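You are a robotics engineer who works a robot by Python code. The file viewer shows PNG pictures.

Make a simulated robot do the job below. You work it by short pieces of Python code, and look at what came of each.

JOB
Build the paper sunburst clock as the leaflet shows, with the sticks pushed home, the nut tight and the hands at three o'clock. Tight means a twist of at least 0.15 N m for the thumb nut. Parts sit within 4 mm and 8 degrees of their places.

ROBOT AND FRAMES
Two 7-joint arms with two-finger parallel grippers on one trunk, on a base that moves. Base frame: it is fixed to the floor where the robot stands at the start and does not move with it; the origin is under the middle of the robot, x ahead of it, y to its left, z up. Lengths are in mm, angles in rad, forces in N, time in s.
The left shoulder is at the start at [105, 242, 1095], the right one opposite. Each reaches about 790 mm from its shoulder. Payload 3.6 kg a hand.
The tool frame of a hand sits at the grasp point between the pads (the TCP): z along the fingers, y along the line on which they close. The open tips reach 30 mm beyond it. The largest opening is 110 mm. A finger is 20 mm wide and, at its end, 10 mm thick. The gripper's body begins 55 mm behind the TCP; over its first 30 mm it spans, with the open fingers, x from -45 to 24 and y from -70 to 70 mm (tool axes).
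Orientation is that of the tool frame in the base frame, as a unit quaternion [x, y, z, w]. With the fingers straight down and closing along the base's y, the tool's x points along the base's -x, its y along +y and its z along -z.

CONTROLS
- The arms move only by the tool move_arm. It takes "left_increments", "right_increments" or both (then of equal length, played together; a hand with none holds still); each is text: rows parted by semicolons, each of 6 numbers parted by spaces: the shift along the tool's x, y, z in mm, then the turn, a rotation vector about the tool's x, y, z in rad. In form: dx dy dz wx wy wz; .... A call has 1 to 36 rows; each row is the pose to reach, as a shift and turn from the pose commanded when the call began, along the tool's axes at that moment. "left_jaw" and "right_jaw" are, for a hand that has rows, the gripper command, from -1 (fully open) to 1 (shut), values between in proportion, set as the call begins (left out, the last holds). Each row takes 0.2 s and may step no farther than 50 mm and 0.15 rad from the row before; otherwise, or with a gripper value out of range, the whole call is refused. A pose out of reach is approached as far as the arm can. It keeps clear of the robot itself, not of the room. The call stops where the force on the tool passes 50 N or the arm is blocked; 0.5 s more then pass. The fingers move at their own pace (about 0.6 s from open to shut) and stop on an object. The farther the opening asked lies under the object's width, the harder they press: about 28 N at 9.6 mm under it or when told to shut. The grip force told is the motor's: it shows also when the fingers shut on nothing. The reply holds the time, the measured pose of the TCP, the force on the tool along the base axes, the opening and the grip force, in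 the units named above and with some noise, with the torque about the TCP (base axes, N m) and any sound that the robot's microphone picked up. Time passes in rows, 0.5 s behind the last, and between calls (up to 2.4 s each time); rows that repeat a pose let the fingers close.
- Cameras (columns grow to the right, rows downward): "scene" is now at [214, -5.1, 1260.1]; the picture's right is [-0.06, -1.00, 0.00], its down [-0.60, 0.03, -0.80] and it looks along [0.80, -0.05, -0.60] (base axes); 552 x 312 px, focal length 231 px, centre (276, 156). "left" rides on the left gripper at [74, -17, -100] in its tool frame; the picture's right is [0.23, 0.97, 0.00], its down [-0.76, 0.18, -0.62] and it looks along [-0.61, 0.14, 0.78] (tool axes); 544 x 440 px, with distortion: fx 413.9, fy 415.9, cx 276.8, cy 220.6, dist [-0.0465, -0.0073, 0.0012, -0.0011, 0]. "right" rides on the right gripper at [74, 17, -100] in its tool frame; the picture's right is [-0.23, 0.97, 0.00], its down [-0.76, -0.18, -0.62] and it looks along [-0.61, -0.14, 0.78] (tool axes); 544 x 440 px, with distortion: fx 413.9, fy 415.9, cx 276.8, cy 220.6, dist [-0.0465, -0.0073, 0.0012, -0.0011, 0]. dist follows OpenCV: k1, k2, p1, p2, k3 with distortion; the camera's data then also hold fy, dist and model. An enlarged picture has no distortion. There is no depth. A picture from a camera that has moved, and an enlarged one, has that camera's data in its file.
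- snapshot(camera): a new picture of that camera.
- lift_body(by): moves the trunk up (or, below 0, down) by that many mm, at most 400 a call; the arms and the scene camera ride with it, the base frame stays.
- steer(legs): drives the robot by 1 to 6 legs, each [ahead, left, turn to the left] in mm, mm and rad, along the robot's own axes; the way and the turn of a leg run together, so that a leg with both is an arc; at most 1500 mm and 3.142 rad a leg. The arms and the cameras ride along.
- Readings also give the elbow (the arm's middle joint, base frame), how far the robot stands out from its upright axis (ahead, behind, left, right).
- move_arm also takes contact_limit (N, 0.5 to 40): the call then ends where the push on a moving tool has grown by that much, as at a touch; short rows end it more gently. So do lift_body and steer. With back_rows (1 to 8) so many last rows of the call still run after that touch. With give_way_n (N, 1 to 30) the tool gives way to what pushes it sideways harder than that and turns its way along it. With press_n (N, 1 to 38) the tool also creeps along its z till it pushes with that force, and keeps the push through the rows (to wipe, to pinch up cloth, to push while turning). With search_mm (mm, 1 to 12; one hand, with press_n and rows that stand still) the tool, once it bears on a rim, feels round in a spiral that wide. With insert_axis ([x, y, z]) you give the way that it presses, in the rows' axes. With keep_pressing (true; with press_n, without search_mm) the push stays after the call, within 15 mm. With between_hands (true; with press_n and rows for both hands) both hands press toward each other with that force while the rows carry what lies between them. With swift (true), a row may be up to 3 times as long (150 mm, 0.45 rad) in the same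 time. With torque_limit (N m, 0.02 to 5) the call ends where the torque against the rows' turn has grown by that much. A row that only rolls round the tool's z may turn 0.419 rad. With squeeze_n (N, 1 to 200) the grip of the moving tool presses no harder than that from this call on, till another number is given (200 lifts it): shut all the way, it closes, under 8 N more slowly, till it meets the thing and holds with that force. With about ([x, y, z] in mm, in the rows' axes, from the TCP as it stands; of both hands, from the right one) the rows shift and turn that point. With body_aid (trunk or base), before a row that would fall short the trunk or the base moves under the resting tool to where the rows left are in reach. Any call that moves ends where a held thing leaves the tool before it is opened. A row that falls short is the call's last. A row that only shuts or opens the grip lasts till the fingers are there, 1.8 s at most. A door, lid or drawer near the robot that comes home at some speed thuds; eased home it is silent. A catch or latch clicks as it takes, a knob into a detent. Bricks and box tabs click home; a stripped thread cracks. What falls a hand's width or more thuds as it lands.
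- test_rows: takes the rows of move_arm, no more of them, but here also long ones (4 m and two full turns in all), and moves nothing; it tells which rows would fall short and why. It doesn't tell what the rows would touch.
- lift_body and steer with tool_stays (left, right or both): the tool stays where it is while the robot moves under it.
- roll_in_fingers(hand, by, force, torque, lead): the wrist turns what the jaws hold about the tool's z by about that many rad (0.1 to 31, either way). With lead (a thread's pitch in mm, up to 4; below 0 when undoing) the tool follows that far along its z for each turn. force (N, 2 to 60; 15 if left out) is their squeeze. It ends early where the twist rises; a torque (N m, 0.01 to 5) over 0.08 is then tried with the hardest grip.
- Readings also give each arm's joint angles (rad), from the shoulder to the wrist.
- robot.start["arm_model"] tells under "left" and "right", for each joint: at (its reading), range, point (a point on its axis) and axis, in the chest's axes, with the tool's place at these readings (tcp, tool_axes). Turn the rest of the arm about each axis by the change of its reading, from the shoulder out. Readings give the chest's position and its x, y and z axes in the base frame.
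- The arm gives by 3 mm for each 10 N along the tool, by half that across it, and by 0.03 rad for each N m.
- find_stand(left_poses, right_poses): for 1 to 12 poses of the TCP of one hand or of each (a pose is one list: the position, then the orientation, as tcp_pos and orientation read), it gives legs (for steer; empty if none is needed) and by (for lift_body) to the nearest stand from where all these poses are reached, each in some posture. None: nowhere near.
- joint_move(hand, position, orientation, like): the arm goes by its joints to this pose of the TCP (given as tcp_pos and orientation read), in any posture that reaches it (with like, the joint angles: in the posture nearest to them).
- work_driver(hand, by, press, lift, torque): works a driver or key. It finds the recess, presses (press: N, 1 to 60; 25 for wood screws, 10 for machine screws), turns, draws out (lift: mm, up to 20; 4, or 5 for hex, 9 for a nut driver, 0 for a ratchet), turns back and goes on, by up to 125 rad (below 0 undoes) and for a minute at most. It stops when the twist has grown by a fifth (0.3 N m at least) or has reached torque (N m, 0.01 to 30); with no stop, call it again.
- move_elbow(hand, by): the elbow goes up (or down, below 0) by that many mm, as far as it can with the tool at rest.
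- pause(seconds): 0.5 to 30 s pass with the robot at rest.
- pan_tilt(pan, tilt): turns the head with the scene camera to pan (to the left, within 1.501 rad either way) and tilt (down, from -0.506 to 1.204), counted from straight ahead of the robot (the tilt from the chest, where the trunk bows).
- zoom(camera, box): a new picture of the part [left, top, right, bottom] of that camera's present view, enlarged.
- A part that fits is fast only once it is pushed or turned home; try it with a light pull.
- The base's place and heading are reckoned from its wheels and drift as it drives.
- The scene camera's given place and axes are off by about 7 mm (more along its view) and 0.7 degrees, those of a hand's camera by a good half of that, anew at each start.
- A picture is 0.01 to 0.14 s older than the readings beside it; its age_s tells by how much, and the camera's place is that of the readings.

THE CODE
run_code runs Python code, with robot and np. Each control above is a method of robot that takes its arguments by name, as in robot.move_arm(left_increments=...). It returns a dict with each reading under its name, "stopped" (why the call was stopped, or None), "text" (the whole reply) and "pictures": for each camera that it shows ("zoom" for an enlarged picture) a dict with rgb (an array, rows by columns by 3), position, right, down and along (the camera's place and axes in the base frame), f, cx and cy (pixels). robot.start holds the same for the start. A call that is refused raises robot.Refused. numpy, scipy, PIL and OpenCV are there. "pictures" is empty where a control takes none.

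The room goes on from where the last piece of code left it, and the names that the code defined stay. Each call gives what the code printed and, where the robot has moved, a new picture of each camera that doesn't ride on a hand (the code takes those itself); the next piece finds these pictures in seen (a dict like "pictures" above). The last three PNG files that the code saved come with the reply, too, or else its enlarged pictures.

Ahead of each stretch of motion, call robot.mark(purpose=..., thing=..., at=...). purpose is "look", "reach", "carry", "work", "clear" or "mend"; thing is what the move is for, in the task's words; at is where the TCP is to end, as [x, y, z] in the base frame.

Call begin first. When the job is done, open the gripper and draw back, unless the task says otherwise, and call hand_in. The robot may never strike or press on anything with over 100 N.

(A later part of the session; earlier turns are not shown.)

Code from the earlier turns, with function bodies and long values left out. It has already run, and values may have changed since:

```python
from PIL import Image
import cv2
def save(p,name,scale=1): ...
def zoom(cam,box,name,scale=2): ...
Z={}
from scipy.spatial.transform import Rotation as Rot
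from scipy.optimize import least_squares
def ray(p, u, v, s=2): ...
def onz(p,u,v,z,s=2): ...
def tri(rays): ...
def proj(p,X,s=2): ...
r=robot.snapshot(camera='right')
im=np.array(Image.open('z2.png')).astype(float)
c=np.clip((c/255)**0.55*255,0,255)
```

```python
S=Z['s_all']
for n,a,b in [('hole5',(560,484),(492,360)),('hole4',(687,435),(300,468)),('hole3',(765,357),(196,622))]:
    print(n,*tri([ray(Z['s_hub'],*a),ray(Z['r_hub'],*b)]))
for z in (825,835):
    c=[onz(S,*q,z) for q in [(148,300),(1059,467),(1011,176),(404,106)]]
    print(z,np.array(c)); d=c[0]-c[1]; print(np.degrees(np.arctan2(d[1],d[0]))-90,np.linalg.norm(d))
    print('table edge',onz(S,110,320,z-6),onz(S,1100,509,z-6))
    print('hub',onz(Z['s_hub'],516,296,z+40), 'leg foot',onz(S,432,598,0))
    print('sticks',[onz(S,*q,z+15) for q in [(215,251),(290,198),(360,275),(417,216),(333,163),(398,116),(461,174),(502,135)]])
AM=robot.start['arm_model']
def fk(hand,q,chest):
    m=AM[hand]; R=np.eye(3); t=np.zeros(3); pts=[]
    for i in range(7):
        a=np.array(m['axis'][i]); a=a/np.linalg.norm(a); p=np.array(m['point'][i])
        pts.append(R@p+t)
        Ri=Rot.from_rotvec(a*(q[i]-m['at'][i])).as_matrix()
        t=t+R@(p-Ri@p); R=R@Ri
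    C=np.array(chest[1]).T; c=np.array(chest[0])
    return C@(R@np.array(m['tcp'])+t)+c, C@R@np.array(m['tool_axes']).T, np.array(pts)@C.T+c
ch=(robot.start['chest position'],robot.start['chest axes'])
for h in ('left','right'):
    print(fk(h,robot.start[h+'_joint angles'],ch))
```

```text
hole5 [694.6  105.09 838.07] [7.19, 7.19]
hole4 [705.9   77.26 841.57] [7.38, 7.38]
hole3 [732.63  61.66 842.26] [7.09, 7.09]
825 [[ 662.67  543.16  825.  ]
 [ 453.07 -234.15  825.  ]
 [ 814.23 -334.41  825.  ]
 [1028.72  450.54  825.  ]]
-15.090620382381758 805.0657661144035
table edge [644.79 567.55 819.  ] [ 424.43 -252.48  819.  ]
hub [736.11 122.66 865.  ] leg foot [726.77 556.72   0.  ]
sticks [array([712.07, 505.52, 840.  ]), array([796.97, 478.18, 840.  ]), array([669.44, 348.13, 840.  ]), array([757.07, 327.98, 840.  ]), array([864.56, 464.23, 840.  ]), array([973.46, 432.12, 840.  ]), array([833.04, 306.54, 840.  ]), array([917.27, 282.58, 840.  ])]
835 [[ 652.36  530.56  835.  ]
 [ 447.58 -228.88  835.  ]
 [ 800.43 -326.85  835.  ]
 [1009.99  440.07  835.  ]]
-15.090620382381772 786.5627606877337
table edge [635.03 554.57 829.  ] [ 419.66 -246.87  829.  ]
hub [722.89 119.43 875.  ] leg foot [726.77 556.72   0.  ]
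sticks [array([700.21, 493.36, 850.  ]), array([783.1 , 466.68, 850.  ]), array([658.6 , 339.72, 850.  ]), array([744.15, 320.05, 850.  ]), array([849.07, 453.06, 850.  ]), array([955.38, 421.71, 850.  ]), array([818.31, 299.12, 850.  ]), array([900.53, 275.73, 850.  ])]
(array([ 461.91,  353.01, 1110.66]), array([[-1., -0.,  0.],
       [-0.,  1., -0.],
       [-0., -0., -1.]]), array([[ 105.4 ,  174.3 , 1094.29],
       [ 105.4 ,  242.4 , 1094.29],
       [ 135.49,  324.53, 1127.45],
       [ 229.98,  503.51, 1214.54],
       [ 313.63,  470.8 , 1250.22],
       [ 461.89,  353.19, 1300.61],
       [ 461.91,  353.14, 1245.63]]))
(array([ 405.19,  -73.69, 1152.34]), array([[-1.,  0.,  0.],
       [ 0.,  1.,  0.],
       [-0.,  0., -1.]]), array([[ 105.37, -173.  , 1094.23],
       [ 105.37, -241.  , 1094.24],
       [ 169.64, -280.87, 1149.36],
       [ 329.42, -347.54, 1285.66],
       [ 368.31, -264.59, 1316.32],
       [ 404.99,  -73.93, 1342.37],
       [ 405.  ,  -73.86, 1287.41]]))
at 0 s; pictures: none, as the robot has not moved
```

```python
def Rdown(yaw):
    # fingers down; yaw = heading of the tool's -x axis
    return Rot.from_euler('z',yaw).as_matrix()@np.diag([-1.,1,-1])
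def pose(p,R): return [float(x) for x in p]+[float(x) for x in Rot.from_matrix(R).as_quat()]
th=np.radians(-15.1); H=np.array([730,121,885.])
L=[pose([919,448,870],Rdown(th)),pose([713,338,870],Rdown(th))]
for k in (0,1,2,3,4,6,9):
    a=th-k*np.pi/6
    L.append(pose(H+125*np.array([np.cos(a),np.sin(a),0]),Rdown(a if k<=3 else a+np.pi)))
Rr=[pose([730,121,920],Rdown(th)),pose([505,-143,865],Rdown(th)),pose([720,-210,890],Rdown(th))]
print(robot.find_stand(left_poses=L,right_poses=Rr))
for d in (100,200,300):
    print(d,robot.find_stand(left_poses=[pose([919+d,300,870],Rdown(th))],right_poses=[pose([780+d,-150,870],Rdown(th))]))
```

```text
{'stopped': None, 'text': 'legs: [[300.0, 150.0, 0.0], [0.0, 0.0, -0.262]]\nby: 100.0', 'legs': [[300.0, 150.0, 0.0], [0.0, 0.0, -0.262]], 'by': 100.0, 'pictures': {}}
100 {'stopped': None, 'text': 'legs: [[375.0, 300.0, 0.0], [0.0, 0.0, -0.262]]\nby: 0.0', 'legs': [[375.0, 300.0, 0.0], [0.0, 0.0, -0.262]], 'by': 0.0, 'pictures': {}}
200 {'stopped': None, 'text': 'legs: None\nby: None', 'legs': None, 'by': None, 'pictures': {}}
300 {'stopped': None, 'text': 'legs: None\nby: None', 'legs': None, 'by': None, 'pictures': {}}
at 0 s; pictures: scene
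```

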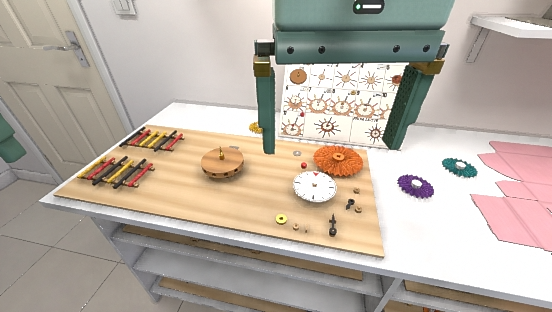

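```python
rng=np.random.default_rng(0)
def ik(hand,p,R,chest,q0,w=0.02):
    lo,hi=np.array(AM[hand]['range']).T; q0=np.clip(q0,lo+1e-3,hi-1e-3)
    def res(q):
        P,Q,_=fk(hand,q,chest); return np.r_[(P-p)/10,Rot.from_matrix(Q@R.T).as_rotvec()*30,w*(q-q0)]
    s=least_squares(res,q0,bounds=(lo,hi),max_nfev=60)
    return s.x,np.linalg.norm(res(s.x)[:6]),np.min(np.minimum(s.x-lo,hi-s.x))
def tob(X,f0,l0):
    X=np.array(X,float); c,s=np.cos(th),np.sin(th)
    return np.array([X[0]*c+X[1]*s-f0,-X[0]*s+X[1]*c-l0,X[2]])
f0,l0=195,225
qL=np.array(robot.start['left_joint angles']); qR=np.array(robot.start['right_joint angles'])
for n,X in [('farL',[919,448,870]),('nearR',[713,338,870]),('nearL',[754,492,870])]:
    print(n,tob(X,f0,l0),*ik('left',tob(X,f0,l0),Rdown(0),ch,qL))
Hb=tob(H,f0,l0); print(Hb)
for k in range(12):
    a=-k*np.pi/6
    for yaw in ((a+np.pi/2)%np.pi-np.pi/2,)+((np.pi/2,) if k in(3,9) else ()):
        print(k,round(np.degrees(yaw)),*ik('left',Hb+125*np.array([np.cos(a),np.sin(a),0]),Rdown(yaw),ch,qL))
for n,X in [('hub',[730,121,920]),('min',[505,-143,865]),('ros',[720,-210,890]),('nut',[546,-39,860])]:
    for yaw in (-1.57,0,1.57):
        print(n,yaw,tob(X,f0,l0),*ik('right',tob(X,f0,l0),Rdown(yaw),ch,qR))
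```

```text
farL [575.56 446.94 870.  ] [ 2.    1.   -1.99  1.29  2.22 -1.61  0.74] 3.5615760205750946e-05 0.5786187265133793
nearR [405.33 287.07 870.  ] [ 1.81  1.21 -1.7   2.28  2.04 -1.78  1.62] 0.0002837617730730714 0.23678891161624316
nearL [404.8  446.43 870.  ] [ 2.36  1.56 -2.24  2.04  2.07 -1.76  1.03] 3.5924812252099304e-05 0.3241633833580799
[478.27  81.99 885.  ]
0 0 [ 1.98  0.24 -1.93  1.23  2.31 -1.59  1.4 ] 0.00016008024532560423 0.5573129486292698
1 -30 [ 1.91  0.12 -1.81  1.18  2.26 -1.67  1.02] 9.929572961257486e-05 0.5170487780997994
2 -60 [ 1.85  0.07 -1.69  1.31  2.18 -1.77  0.74] 0.00010563315395088513 0.46935411480741235
3 -90 [ 1.76  0.09 -1.58  1.55  2.13 -1.9   0.5 ] 0.00046446383319204387 0.48730827958859957
3 90 [ 2.42 -0.21 -2.38  1.55  2.71 -0.99  2.97] 0.00010130431247614619 0.03332277077109502
4 60 [ 2.44 -0.1  -2.26  1.84  2.44 -0.94  2.74] 0.0008797143672008712 0.2602909726320659
5 30 [ 2.24  0.18 -2.03  2.11  2.12 -1.23  2.64] 0.000558763286463676 0.36072935189443767
6 0 [ 2.06  0.46 -1.89  2.31  2.05 -1.51  2.25] 0.00028048363348393186 0.2010822060457338
7 -30 [ 1.96  0.73 -1.8   2.36  2.06 -1.68  1.6 ] 3.286387366134356e-05 0.15150764882306111
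8 -60 [ 1.8   0.88 -1.63  2.24  2.11 -1.84  0.89] 0.00016845526947894694 0.27611609805723214
9 -90 [ 1.62  0.84 -1.4   1.99  2.14 -2.02  0.24] 0.0002250019544509465 0.5187464636260957
9 90 [ 2.41  0.62 -2.41  1.99  2.2  -1.16  2.96] 0.00025987350528250847 0.044852344949211975
10 60 [ 2.15  0.61 -2.1   1.71  2.23 -1.44  2.44] 4.618590330679137e-05 0.4609840581821767
11 30 [ 2.04  0.43 -2.    1.43  2.28 -1.53  1.89] 2.8305380539444022e-05 0.5684891067978017
hub -1.57 [478.27  81.99 920.  ] [ 1.89 -0.04 -1.62  1.42 -2.07  1.86 -0.71] 4.14034038465688e-05 0.3641857068961545
hub 0 [478.27  81.99 920.  ] [ 2.01 -0.05 -1.76  1.42 -1.85  1.69 -2.22] 1.5306732104923026e-05 0.3504538425730866
hub 1.57 [478.27  81.99 920.  ] [ 2.42 -0.14 -2.18  1.86 -1.57  0.86 -3.  ] 10.184067797563634 7.876330698763923e-10
min -1.57 [ 329.82 -231.51  865.  ] [ 2.26  1.01 -2.26  2.51 -2.06  1.44 -0.55] 1.1781076345790928 4.440892098500626e-16
min 0 [ 329.82 -231.51  865.  ] [ 2.29  1.   -2.28  2.51 -2.05  1.41 -2.11] 1.1856401723302905 4.440892098500626e-16
min 1.57 [ 329.82 -231.51  865.  ] [ 2.45  0.44 -2.57  2.51 -2.04  0.92 -3.  ] 6.34468236821918 4.440892098500626e-16
ros -1.57 [ 554.85 -240.19  890.  ] [ 1.92  0.78 -1.77  1.65 -2.04  1.74 -1.24] 3.632898877910638e-05 0.7991475953492224
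ros 0 [ 554.85 -240.19  890.  ] [ 2.03  0.75 -1.93  1.65 -1.91  1.62 -2.77] 1.2065872945172884e-05 0.23433307353869592
ros 1.57 [ 554.85 -240.19  890.  ] [ 2.41  0.45 -2.57  2.15 -2.14  0.84 -3.  ] 15.296641795602257 4.440892098500626e-16
nut -1.57 [ 342.31 -120.42  860.  ] [ 1.72  0.65 -1.67  2.41 -2.31  1.85 -0.39] 0.0004869340794669633 0.10154892592204989
nut 0 [ 342.31 -120.42  860.  ] [ 1.88  0.63 -1.82  2.41 -2.19  1.66 -1.86] 3.561638149295015e-05 0.10119908881803896
nut 1.57 [ 342.31 -120.42  860.  ] [ 2.63  0.08 -2.57  2.43 -1.59  0.51 -3.  ] 0.6885239678055165 1.7763568394002505e-15
at 0 s; pictures: none, as the robot has not moved
```

```python
robot.mark(purpose='reach',thing='clock kit on the bench',at=[760,394,1110])
r=robot.steer(legs=[[199,201,-0.263]]); print(r['text'])
robot.mark(purpose='look',thing='hub and sticks',at=[760,394,1110])
r=robot.pan_tilt(pan=0.15,tilt=0.70); print(r['text'])
```

```text
time_s: 3.6
left_tcp_pos: [757.7, 393.9, 1110.8]
left_orientation: [0.129, 0.992, 0.0, -0.001]
left_force: [0.4, -0.3, -0.2]
left_wrist_torque: [0.01, 0.02, 0.0]
left_grip_width: 109.9
left_grasp_force: 0.1
left_joint angles: [2.642, 1.072, -1.977, 1.763, 2.861, -2.313, 1.522]
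left_elbow: [570.4, 598.7, 1215.6]
right_tcp_pos: [592.3, -3.1, 1152.7]
right_orientation: [0.13, 0.991, 0.0, -0.001]
right_force: [-0.2, -0.3, 0.1]
right_wrist_torque: [0.04, -0.01, 0.03]
right_grip_width: 109.9
right_grasp_force: 0.0
right_joint angles: [2.519, 0.44, -1.593, 1.78, -1.602, 2.107, -2.482]
right_elbow: [447.4, -248.3, 1283.3]
trunk travel left (down, up): [-212.0, 551.0]
robot x, y, heading: [218.7, 175.3, -0.263]
stands out: [513.0, 323.0, 575.0, 405.0]
chest position: [303.2, 151.1, 1099.2]
chest axes: [[0.9383, -0.2514, -0.2373], [0.2588, 0.9659, 0.0], [0.2293, -0.0614, 0.9714]]
head pan, tilt: [-0.056, 0.641]
time_s: 4.8
left_tcp_pos: [757.7, 394.0, 1110.7]
left_orientation: [0.129, 0.992, 0.0, -0.001]
left_force: [-0.7, 0.3, 0.7]
left_wrist_torque: [0.0, -0.02, 0.02]
left_grip_width: 109.9
left_grasp_force: 0.1
left_joint angles: [2.644, 1.072, -1.977, 1.763, 2.861, -2.313, 1.522]
left_elbow: [570.4, 598.7, 1215.6]
right_tcp_pos: [592.4, -3.1, 1152.6]
right_orientation: [0.13, 0.991, 0.0, -0.001]
right_force: [-0.1, 0.8, 0.4]
right_wrist_torque: [0.01, 0.02, 0.01]
right_grip_width: 109.9
right_grasp_force: 0.0
right_joint angles: [2.519, 0.44, -1.593, 1.78, -1.602, 2.107, -2.482]
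right_elbow: [447.4, -248.3, 1283.3]
trunk travel left (down, up): [-212.0, 551.0]
robot x, y, heading: [218.6, 175.2, -0.263]
stands out: [513.0, 323.0, 575.0, 405.0]
chest position: [303.3, 151.1, 1099.2]
chest axes: [[0.9383, -0.2514, -0.2375], [0.2588, 0.9659, -0.0001], [0.2294, -0.0613, 0.9714]]
head pan, tilt: [0.15, 0.7]
at 5 s; pictures: scene
```

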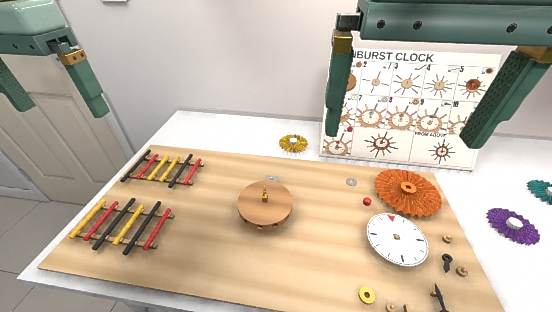

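```python
print({a:(b if a!='rgb' else b.shape) for a,b in seen['scene'].items()})
zoom('scene',[345,45,505,135],'z1.png')
zoom('scene',[405,90,495,141],'z2.png')
Z['s1_hub']=zoom('scene',[210,170,324,234],'z3.png')
```

```text
{'position': array([ 427.2,  132. , 1254.6]), 'right': array([-0.11, -0.99,  0.  ]), 'down': array([-0.64,  0.07, -0.76]), 'along': array([ 0.76, -0.09, -0.65]), 'f': 230.9, 'cx': 276.0, 'cy': 156.0, 'age_s': 0.04, 'rgb': (312, 552, 3)}
at 5 s; pictures: z1.png, z2.png, z3.png
```

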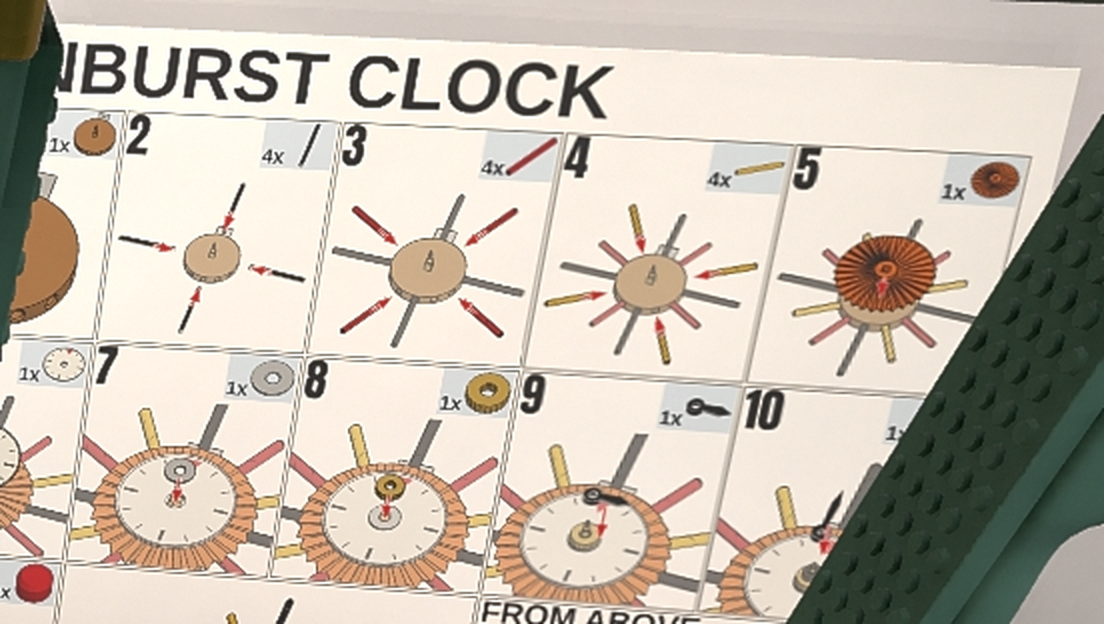

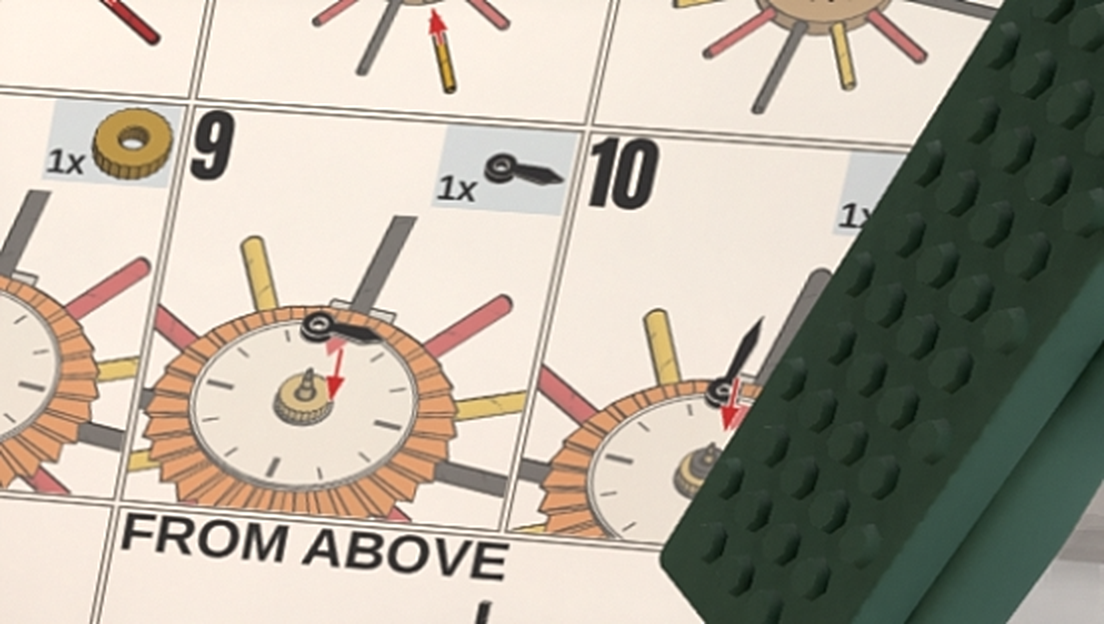

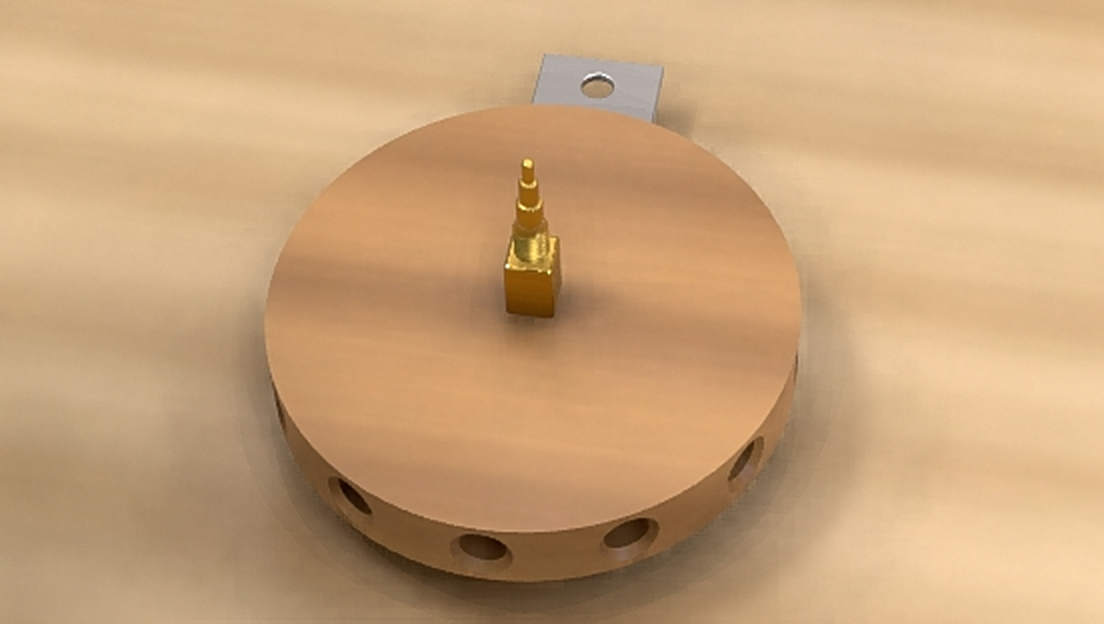

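```python
def snap(cam,name,scale=2):
    p=robot.snapshot(camera=cam)['pictures'][cam]; save(p,name,scale); return p
Z['r1']=snap('right','z1.png'); Z['l1']=snap('left','z2.png')
Z['s1_racks']=zoom('scene',[40,140,250,260],'z3.png')
```

```text
at 5 s; pictures: z1.png, z2.png, z3.png
```

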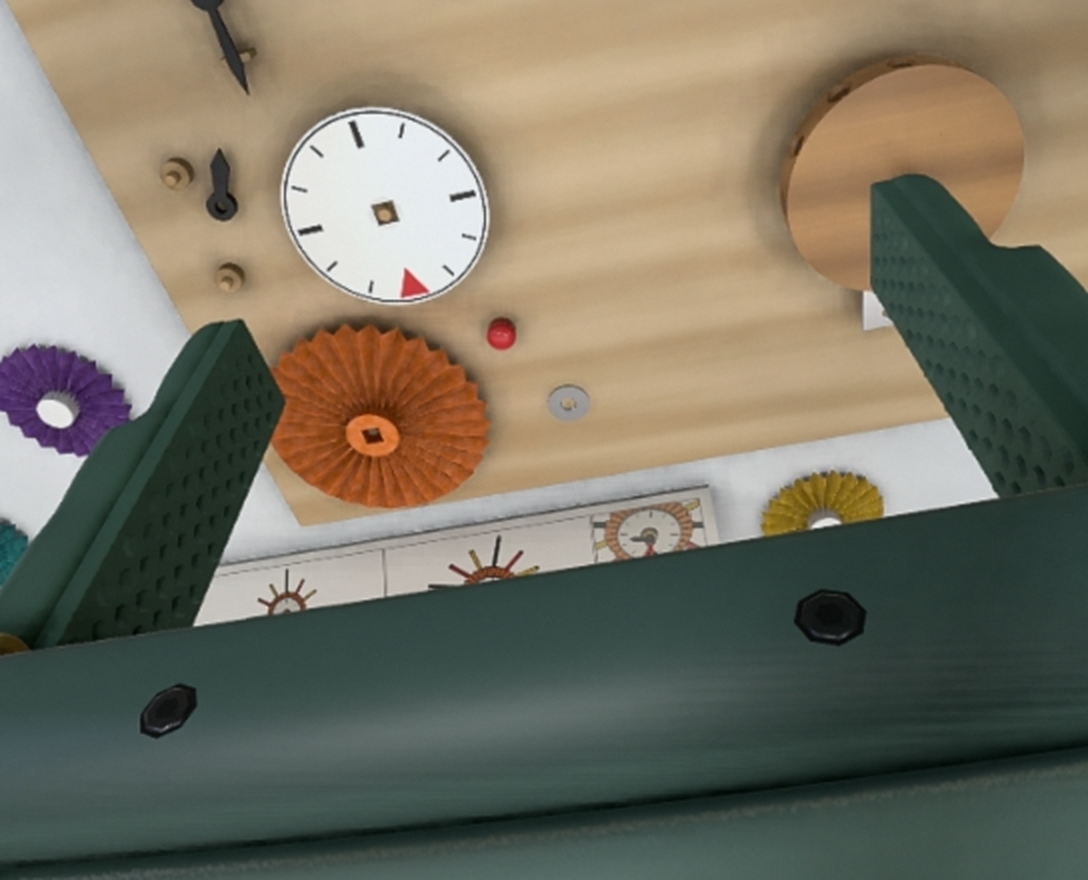

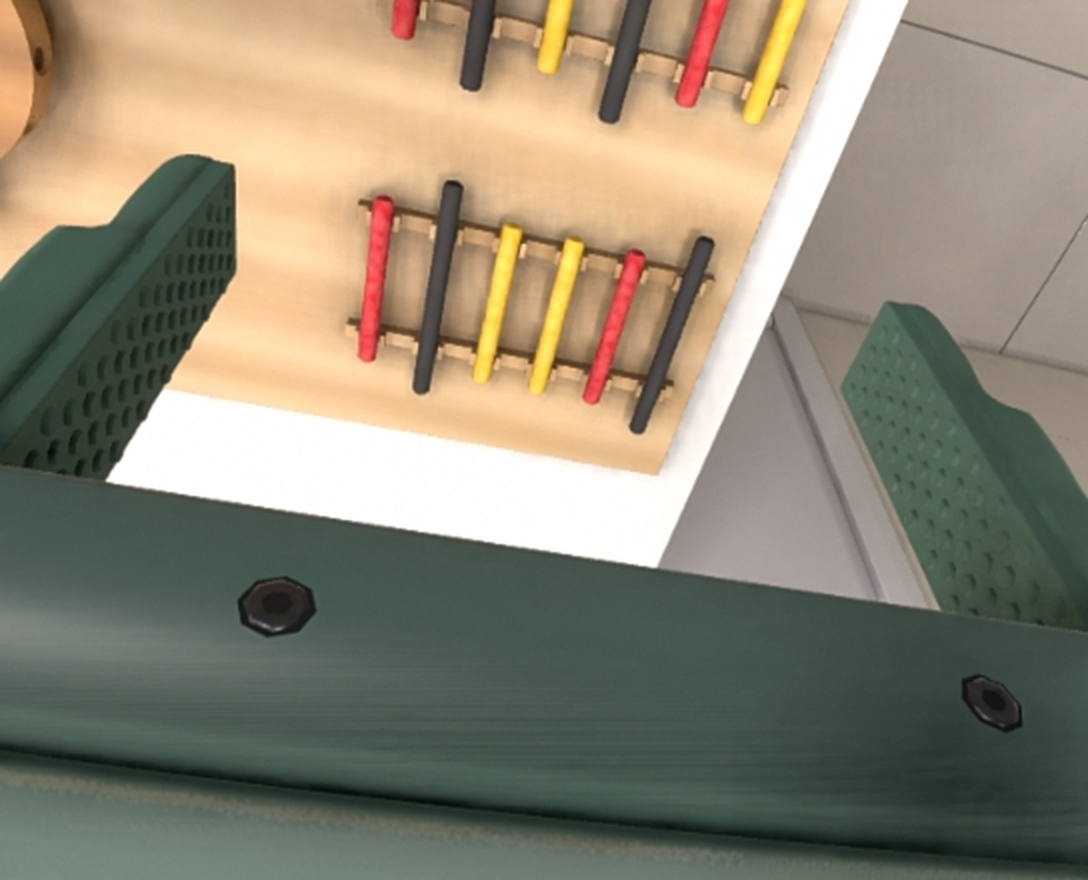

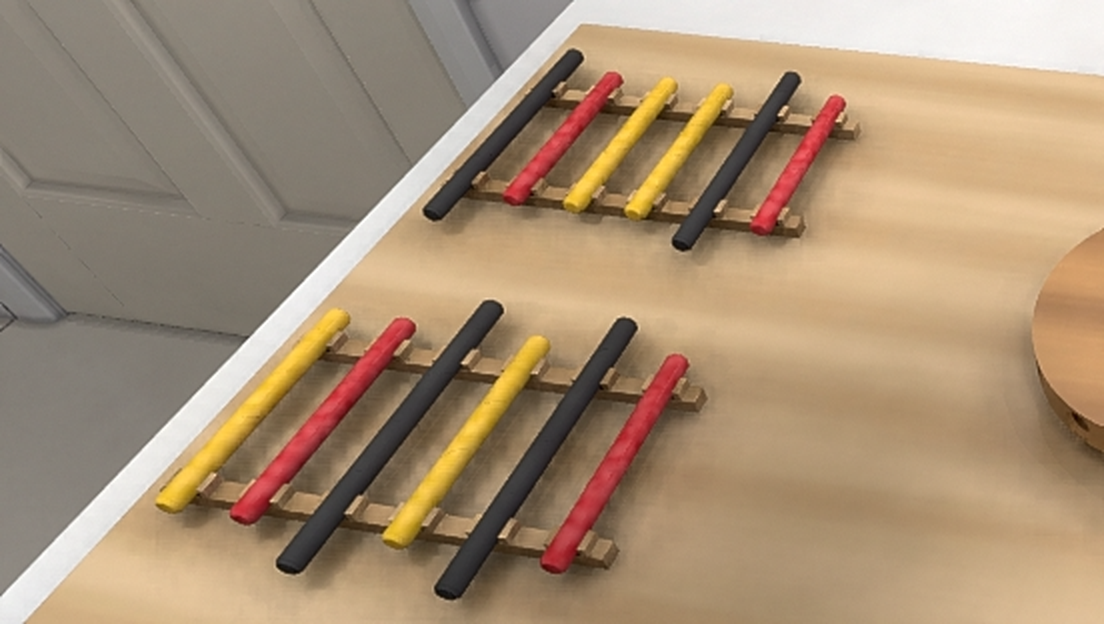

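```python
Z['l1_far']=zoom('left',[160,75,375,250],'z1.png')
Z['l1_near']=zoom('left',[180,0,410,100],'z2.png')
Z['s1_parts']=zoom('scene',[330,160,520,312],'z3.png')
```

```text
at 5 s; pictures: z1.png, z2.png, z3.png
```

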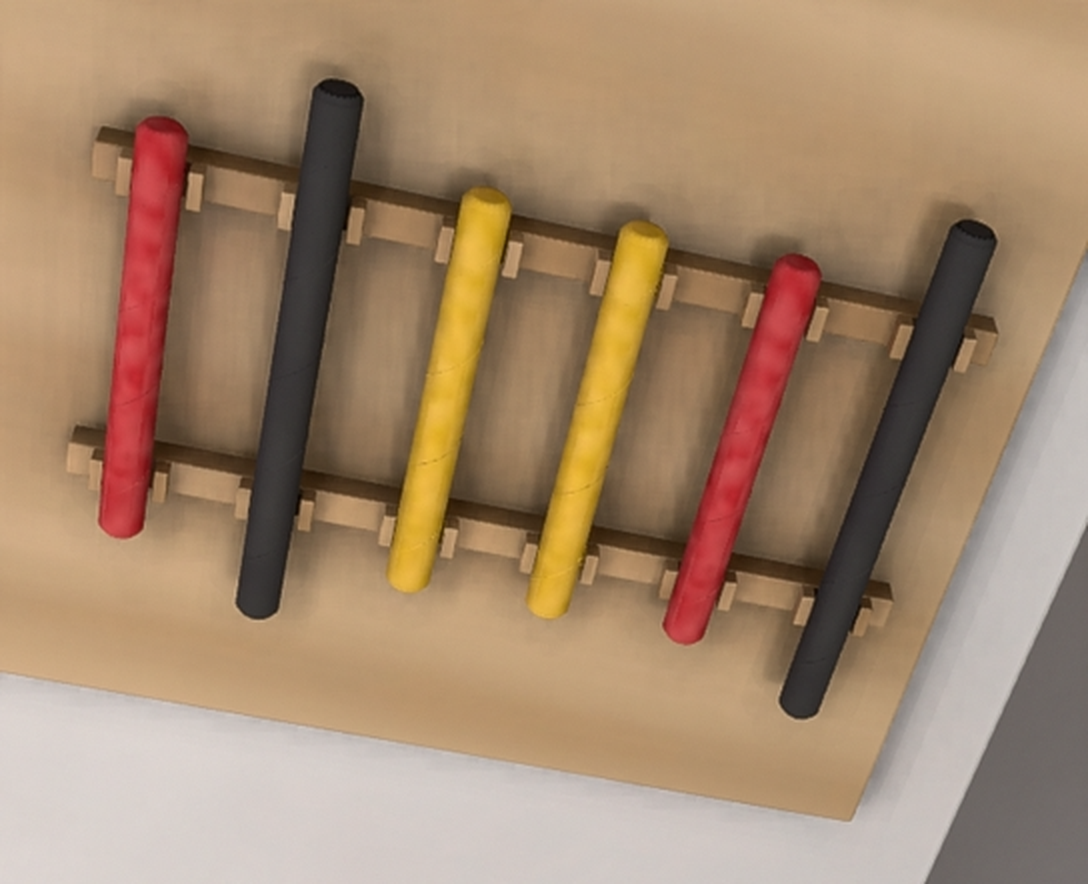

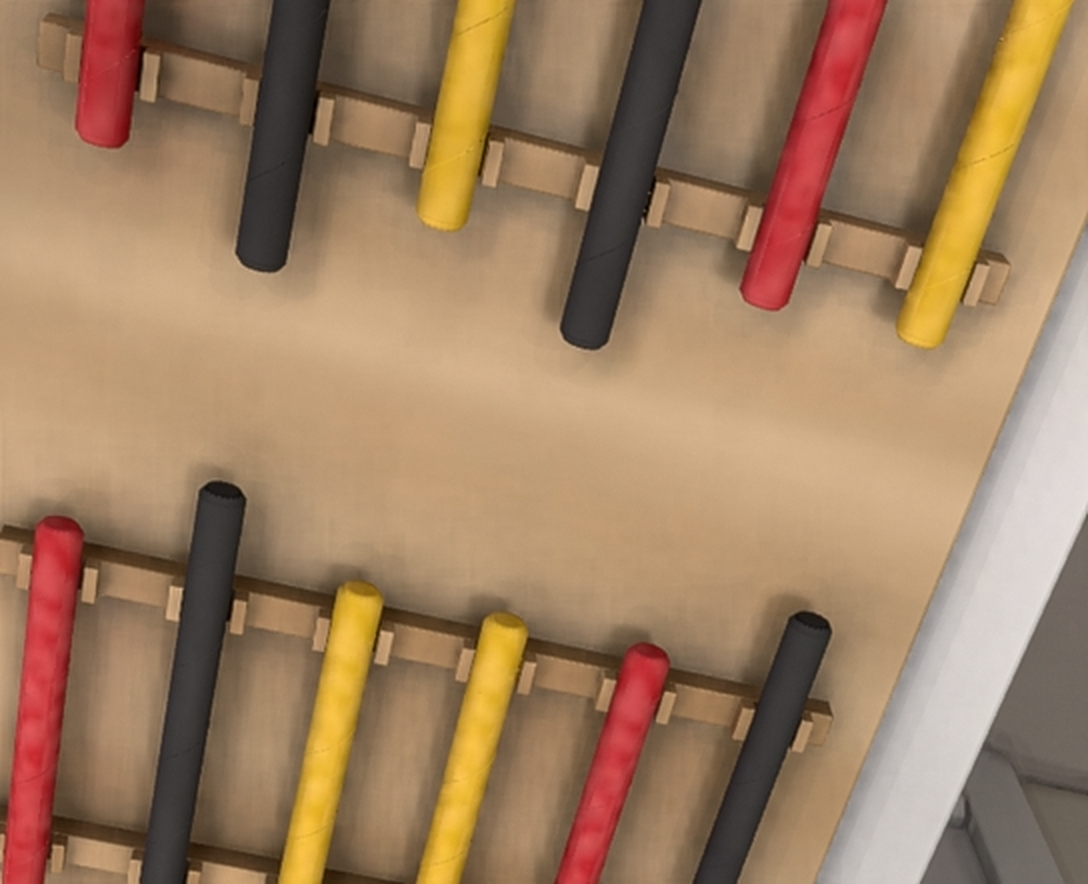

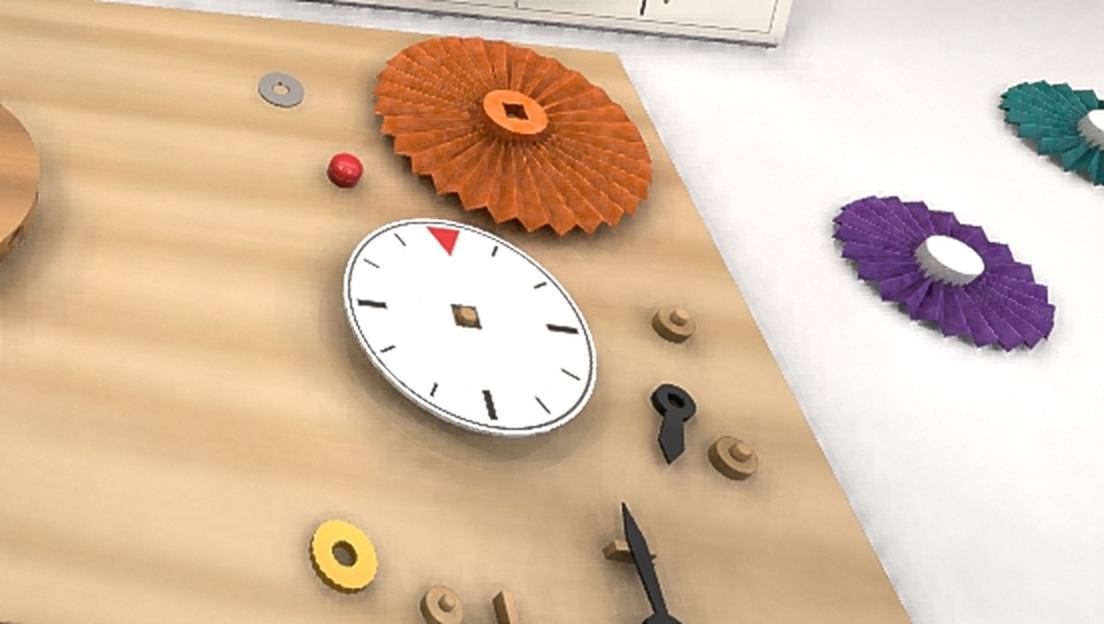

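```python
Z['r1_a']=zoom('right',[70,0,260,155],'z1.png')
Z['r1_b']=zoom('right',[130,130,310,275],'z2.png')
Z['r1_hub']=zoom('right',[365,15,544,175],'z3.png')
```

```text
at 5 s; pictures: z1.png, z2.png, z3.png
```

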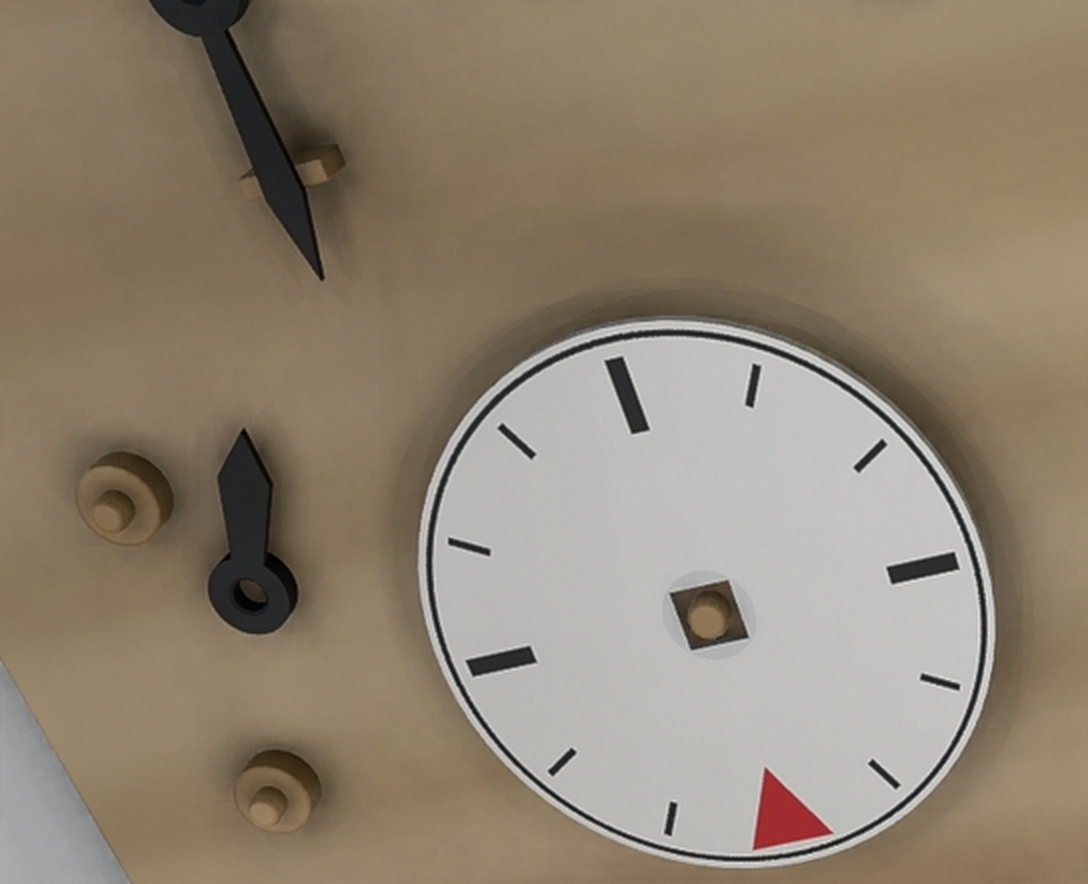

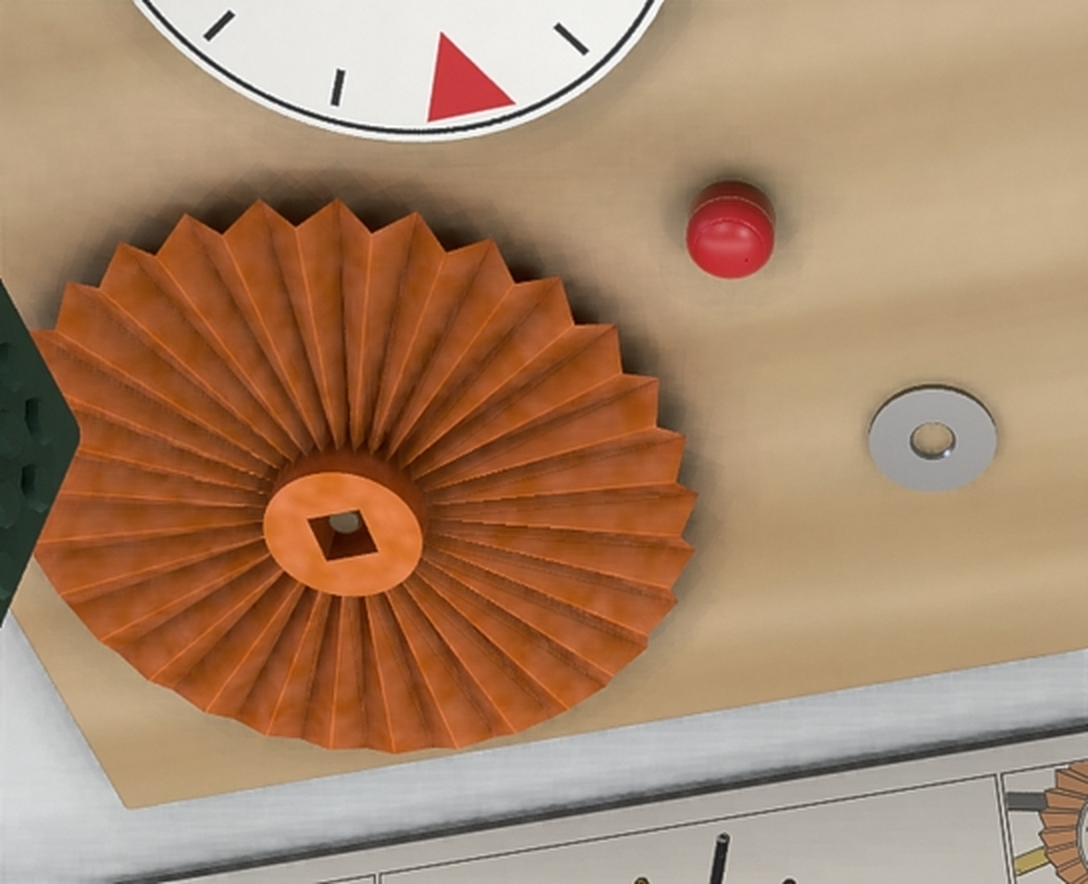

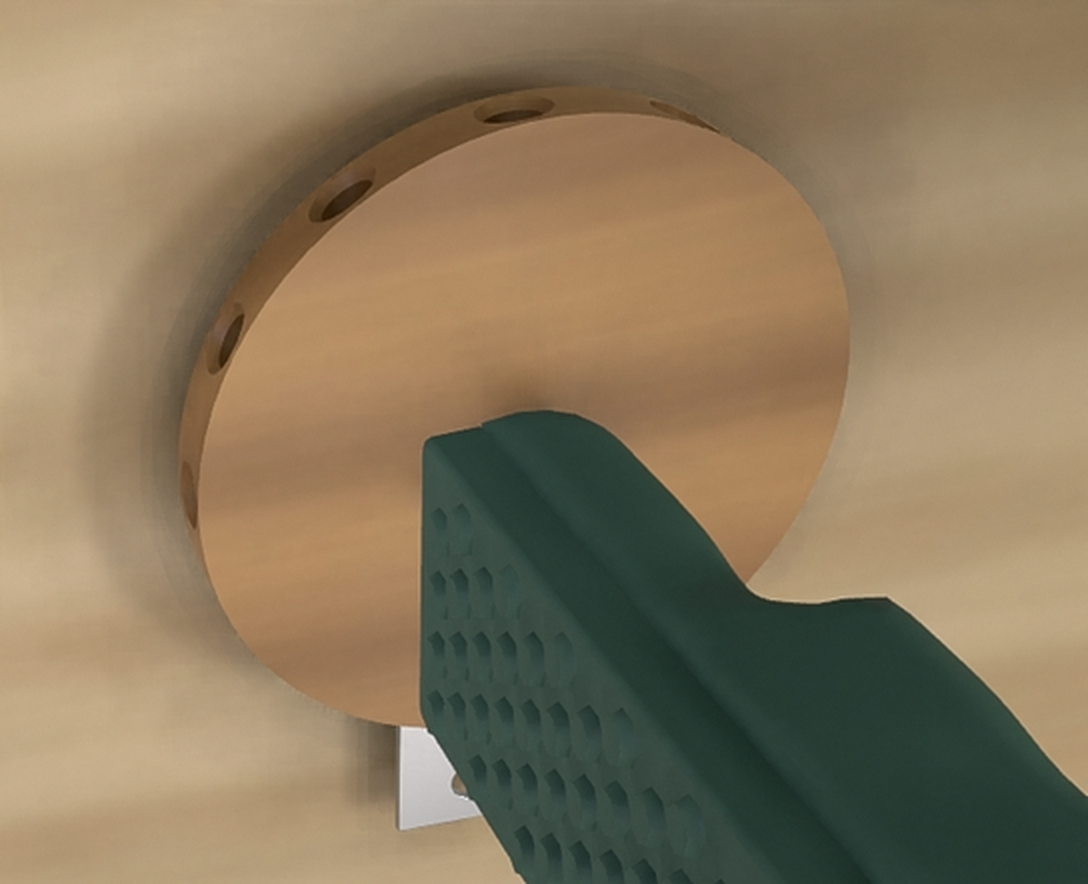

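```python
def state():
    return robot.snapshot(camera='scene')
print(state().keys())
ims=[]
for cam,key,box in [('left','lf_m',[75,65,175,146]),('left','lf_p',[395,135,495,216]),('right','rf_m',[75,145,175,226]),('right','rf_p',[400,75,500,156])]:
    Z[key]=robot.zoom(camera=cam,box=box)['pictures']['zoom']; ims.append(Z[key]['rgb'])
    print(Z[key]['rgb'].shape)
h=min(i.shape[0] for i in ims); ims=[i[:440] for i in ims]
Image.fromarray(np.vstack([np.hstack(ims[:2]),np.hstack(ims[2:])]).astype(np.uint8)).save('z1.png')
```

```text
dict_keys(['stopped', 'text', 'taken', 'pictures'])
(442, 544, 3)
(442, 544, 3)
(442, 544, 3)
(442, 544, 3)
at 5 s; pictures: z1.png
```

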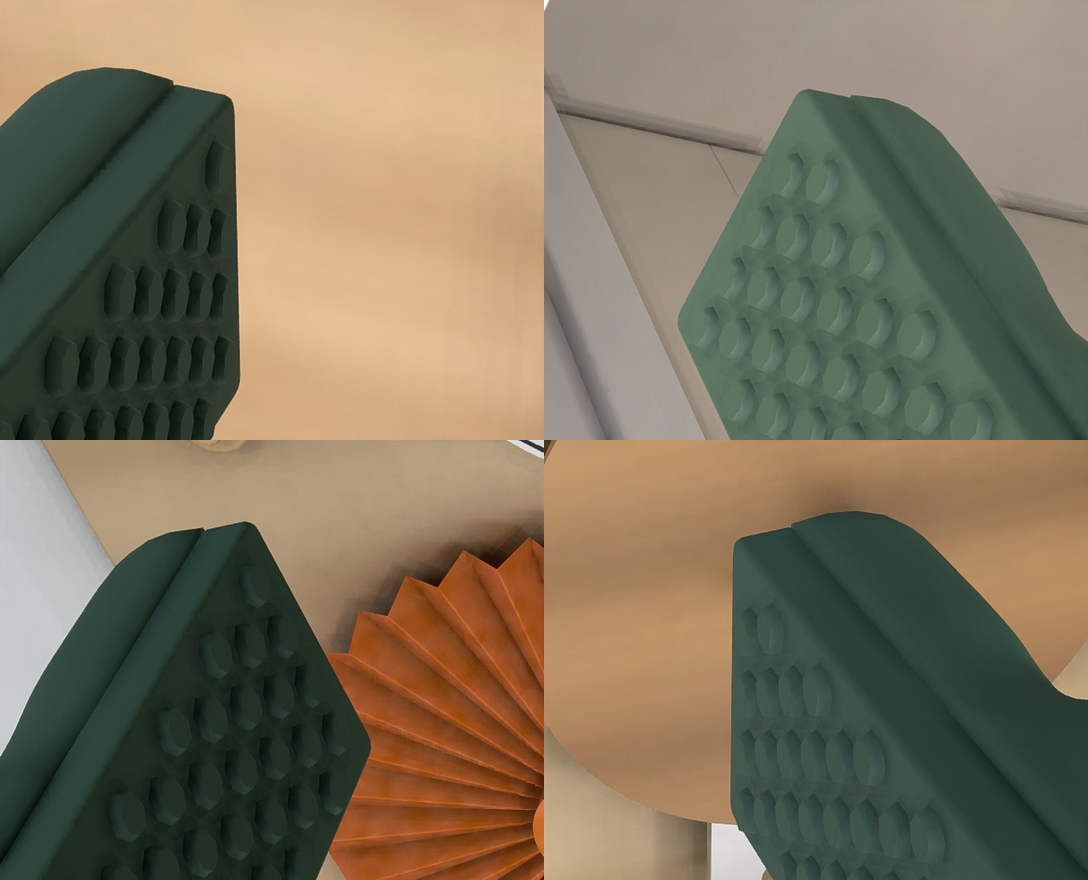

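```python
LAST=dict(r)  # last readings (pan_tilt)
def tool(hand,rd=None):
    rd=rd or LAST
    return np.array(rd[hand+'_tcp_pos'],float),Rot.from_quat(rd[hand+'_orientation']).as_matrix()
NOM={'left':(np.array([74,-17,-100.]),),'right':(np.array([74,17,-100.]),)}
def camR(p): 
    M=np.array([p['right'],p['down'],p['along']],float).T; U,_,V=np.linalg.svd(M); return U@V
for h,k in (('left','l1'),('right','r1')):
    t,R=tool(h); print(h,R.T@(Z[k]['position']-t)); print(np.round((R.T@camR(Z[k])).T,4).tolist())
t,R=tool('left'); 
for k,q in (('lf_m',(233,96)),('lf_m',(240,387)),('lf_p',(259,88)),('lf_p',(133,323))):
    o,d=ray(Z[k],*q,s=1); o=R.T@(o-t); d=R.T@d; print(k,o+d*(30-o[2])/d[2])
t,R=tool('right')
for k,q in (('rf_m',(251,80)),('rf_m',(372,308)),('rf_p',(190,100)),('rf_p',(186,370))):
    o,d=ray(Z[k],*q,s=1); o=R.T@(o-t); d=R.T@d; print(k,o+d*(30-o[2])/d[2])
print(LAST['left_orientation'],LAST['left_tcp_pos'])
```

```text
left [ 74.58 -16.81 -99.55]
[[0.2271, 0.9739, -0.0005], [-0.7599, 0.1769, -0.6255], [-0.6091, 0.1425, 0.7802]]
right [  74.43   17.11 -100.86]
[[-0.229, 0.9734, -0.0], [-0.7606, -0.1789, -0.6241], [-0.6075, -0.1429, 0.7813]]
lf_m [ 17.06 -55.56  30.  ]
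lf_m [ -2.59 -55.31  30.  ]
lf_p [18.18 57.31 30.  ]
lf_p [-1.53 57.52 30.  ]
rf_m [ 13.58 -55.52  30.  ]
rf_m [ -6.04 -55.66  30.  ]
rf_p [13.16 56.09 30.  ]
rf_p [-6.03 55.96 30.  ]
[0.129, 0.992, 0.0, -0.001] [757.7, 394.0, 1110.7]
at 5 s; pictures: none, as the robot has not moved
```

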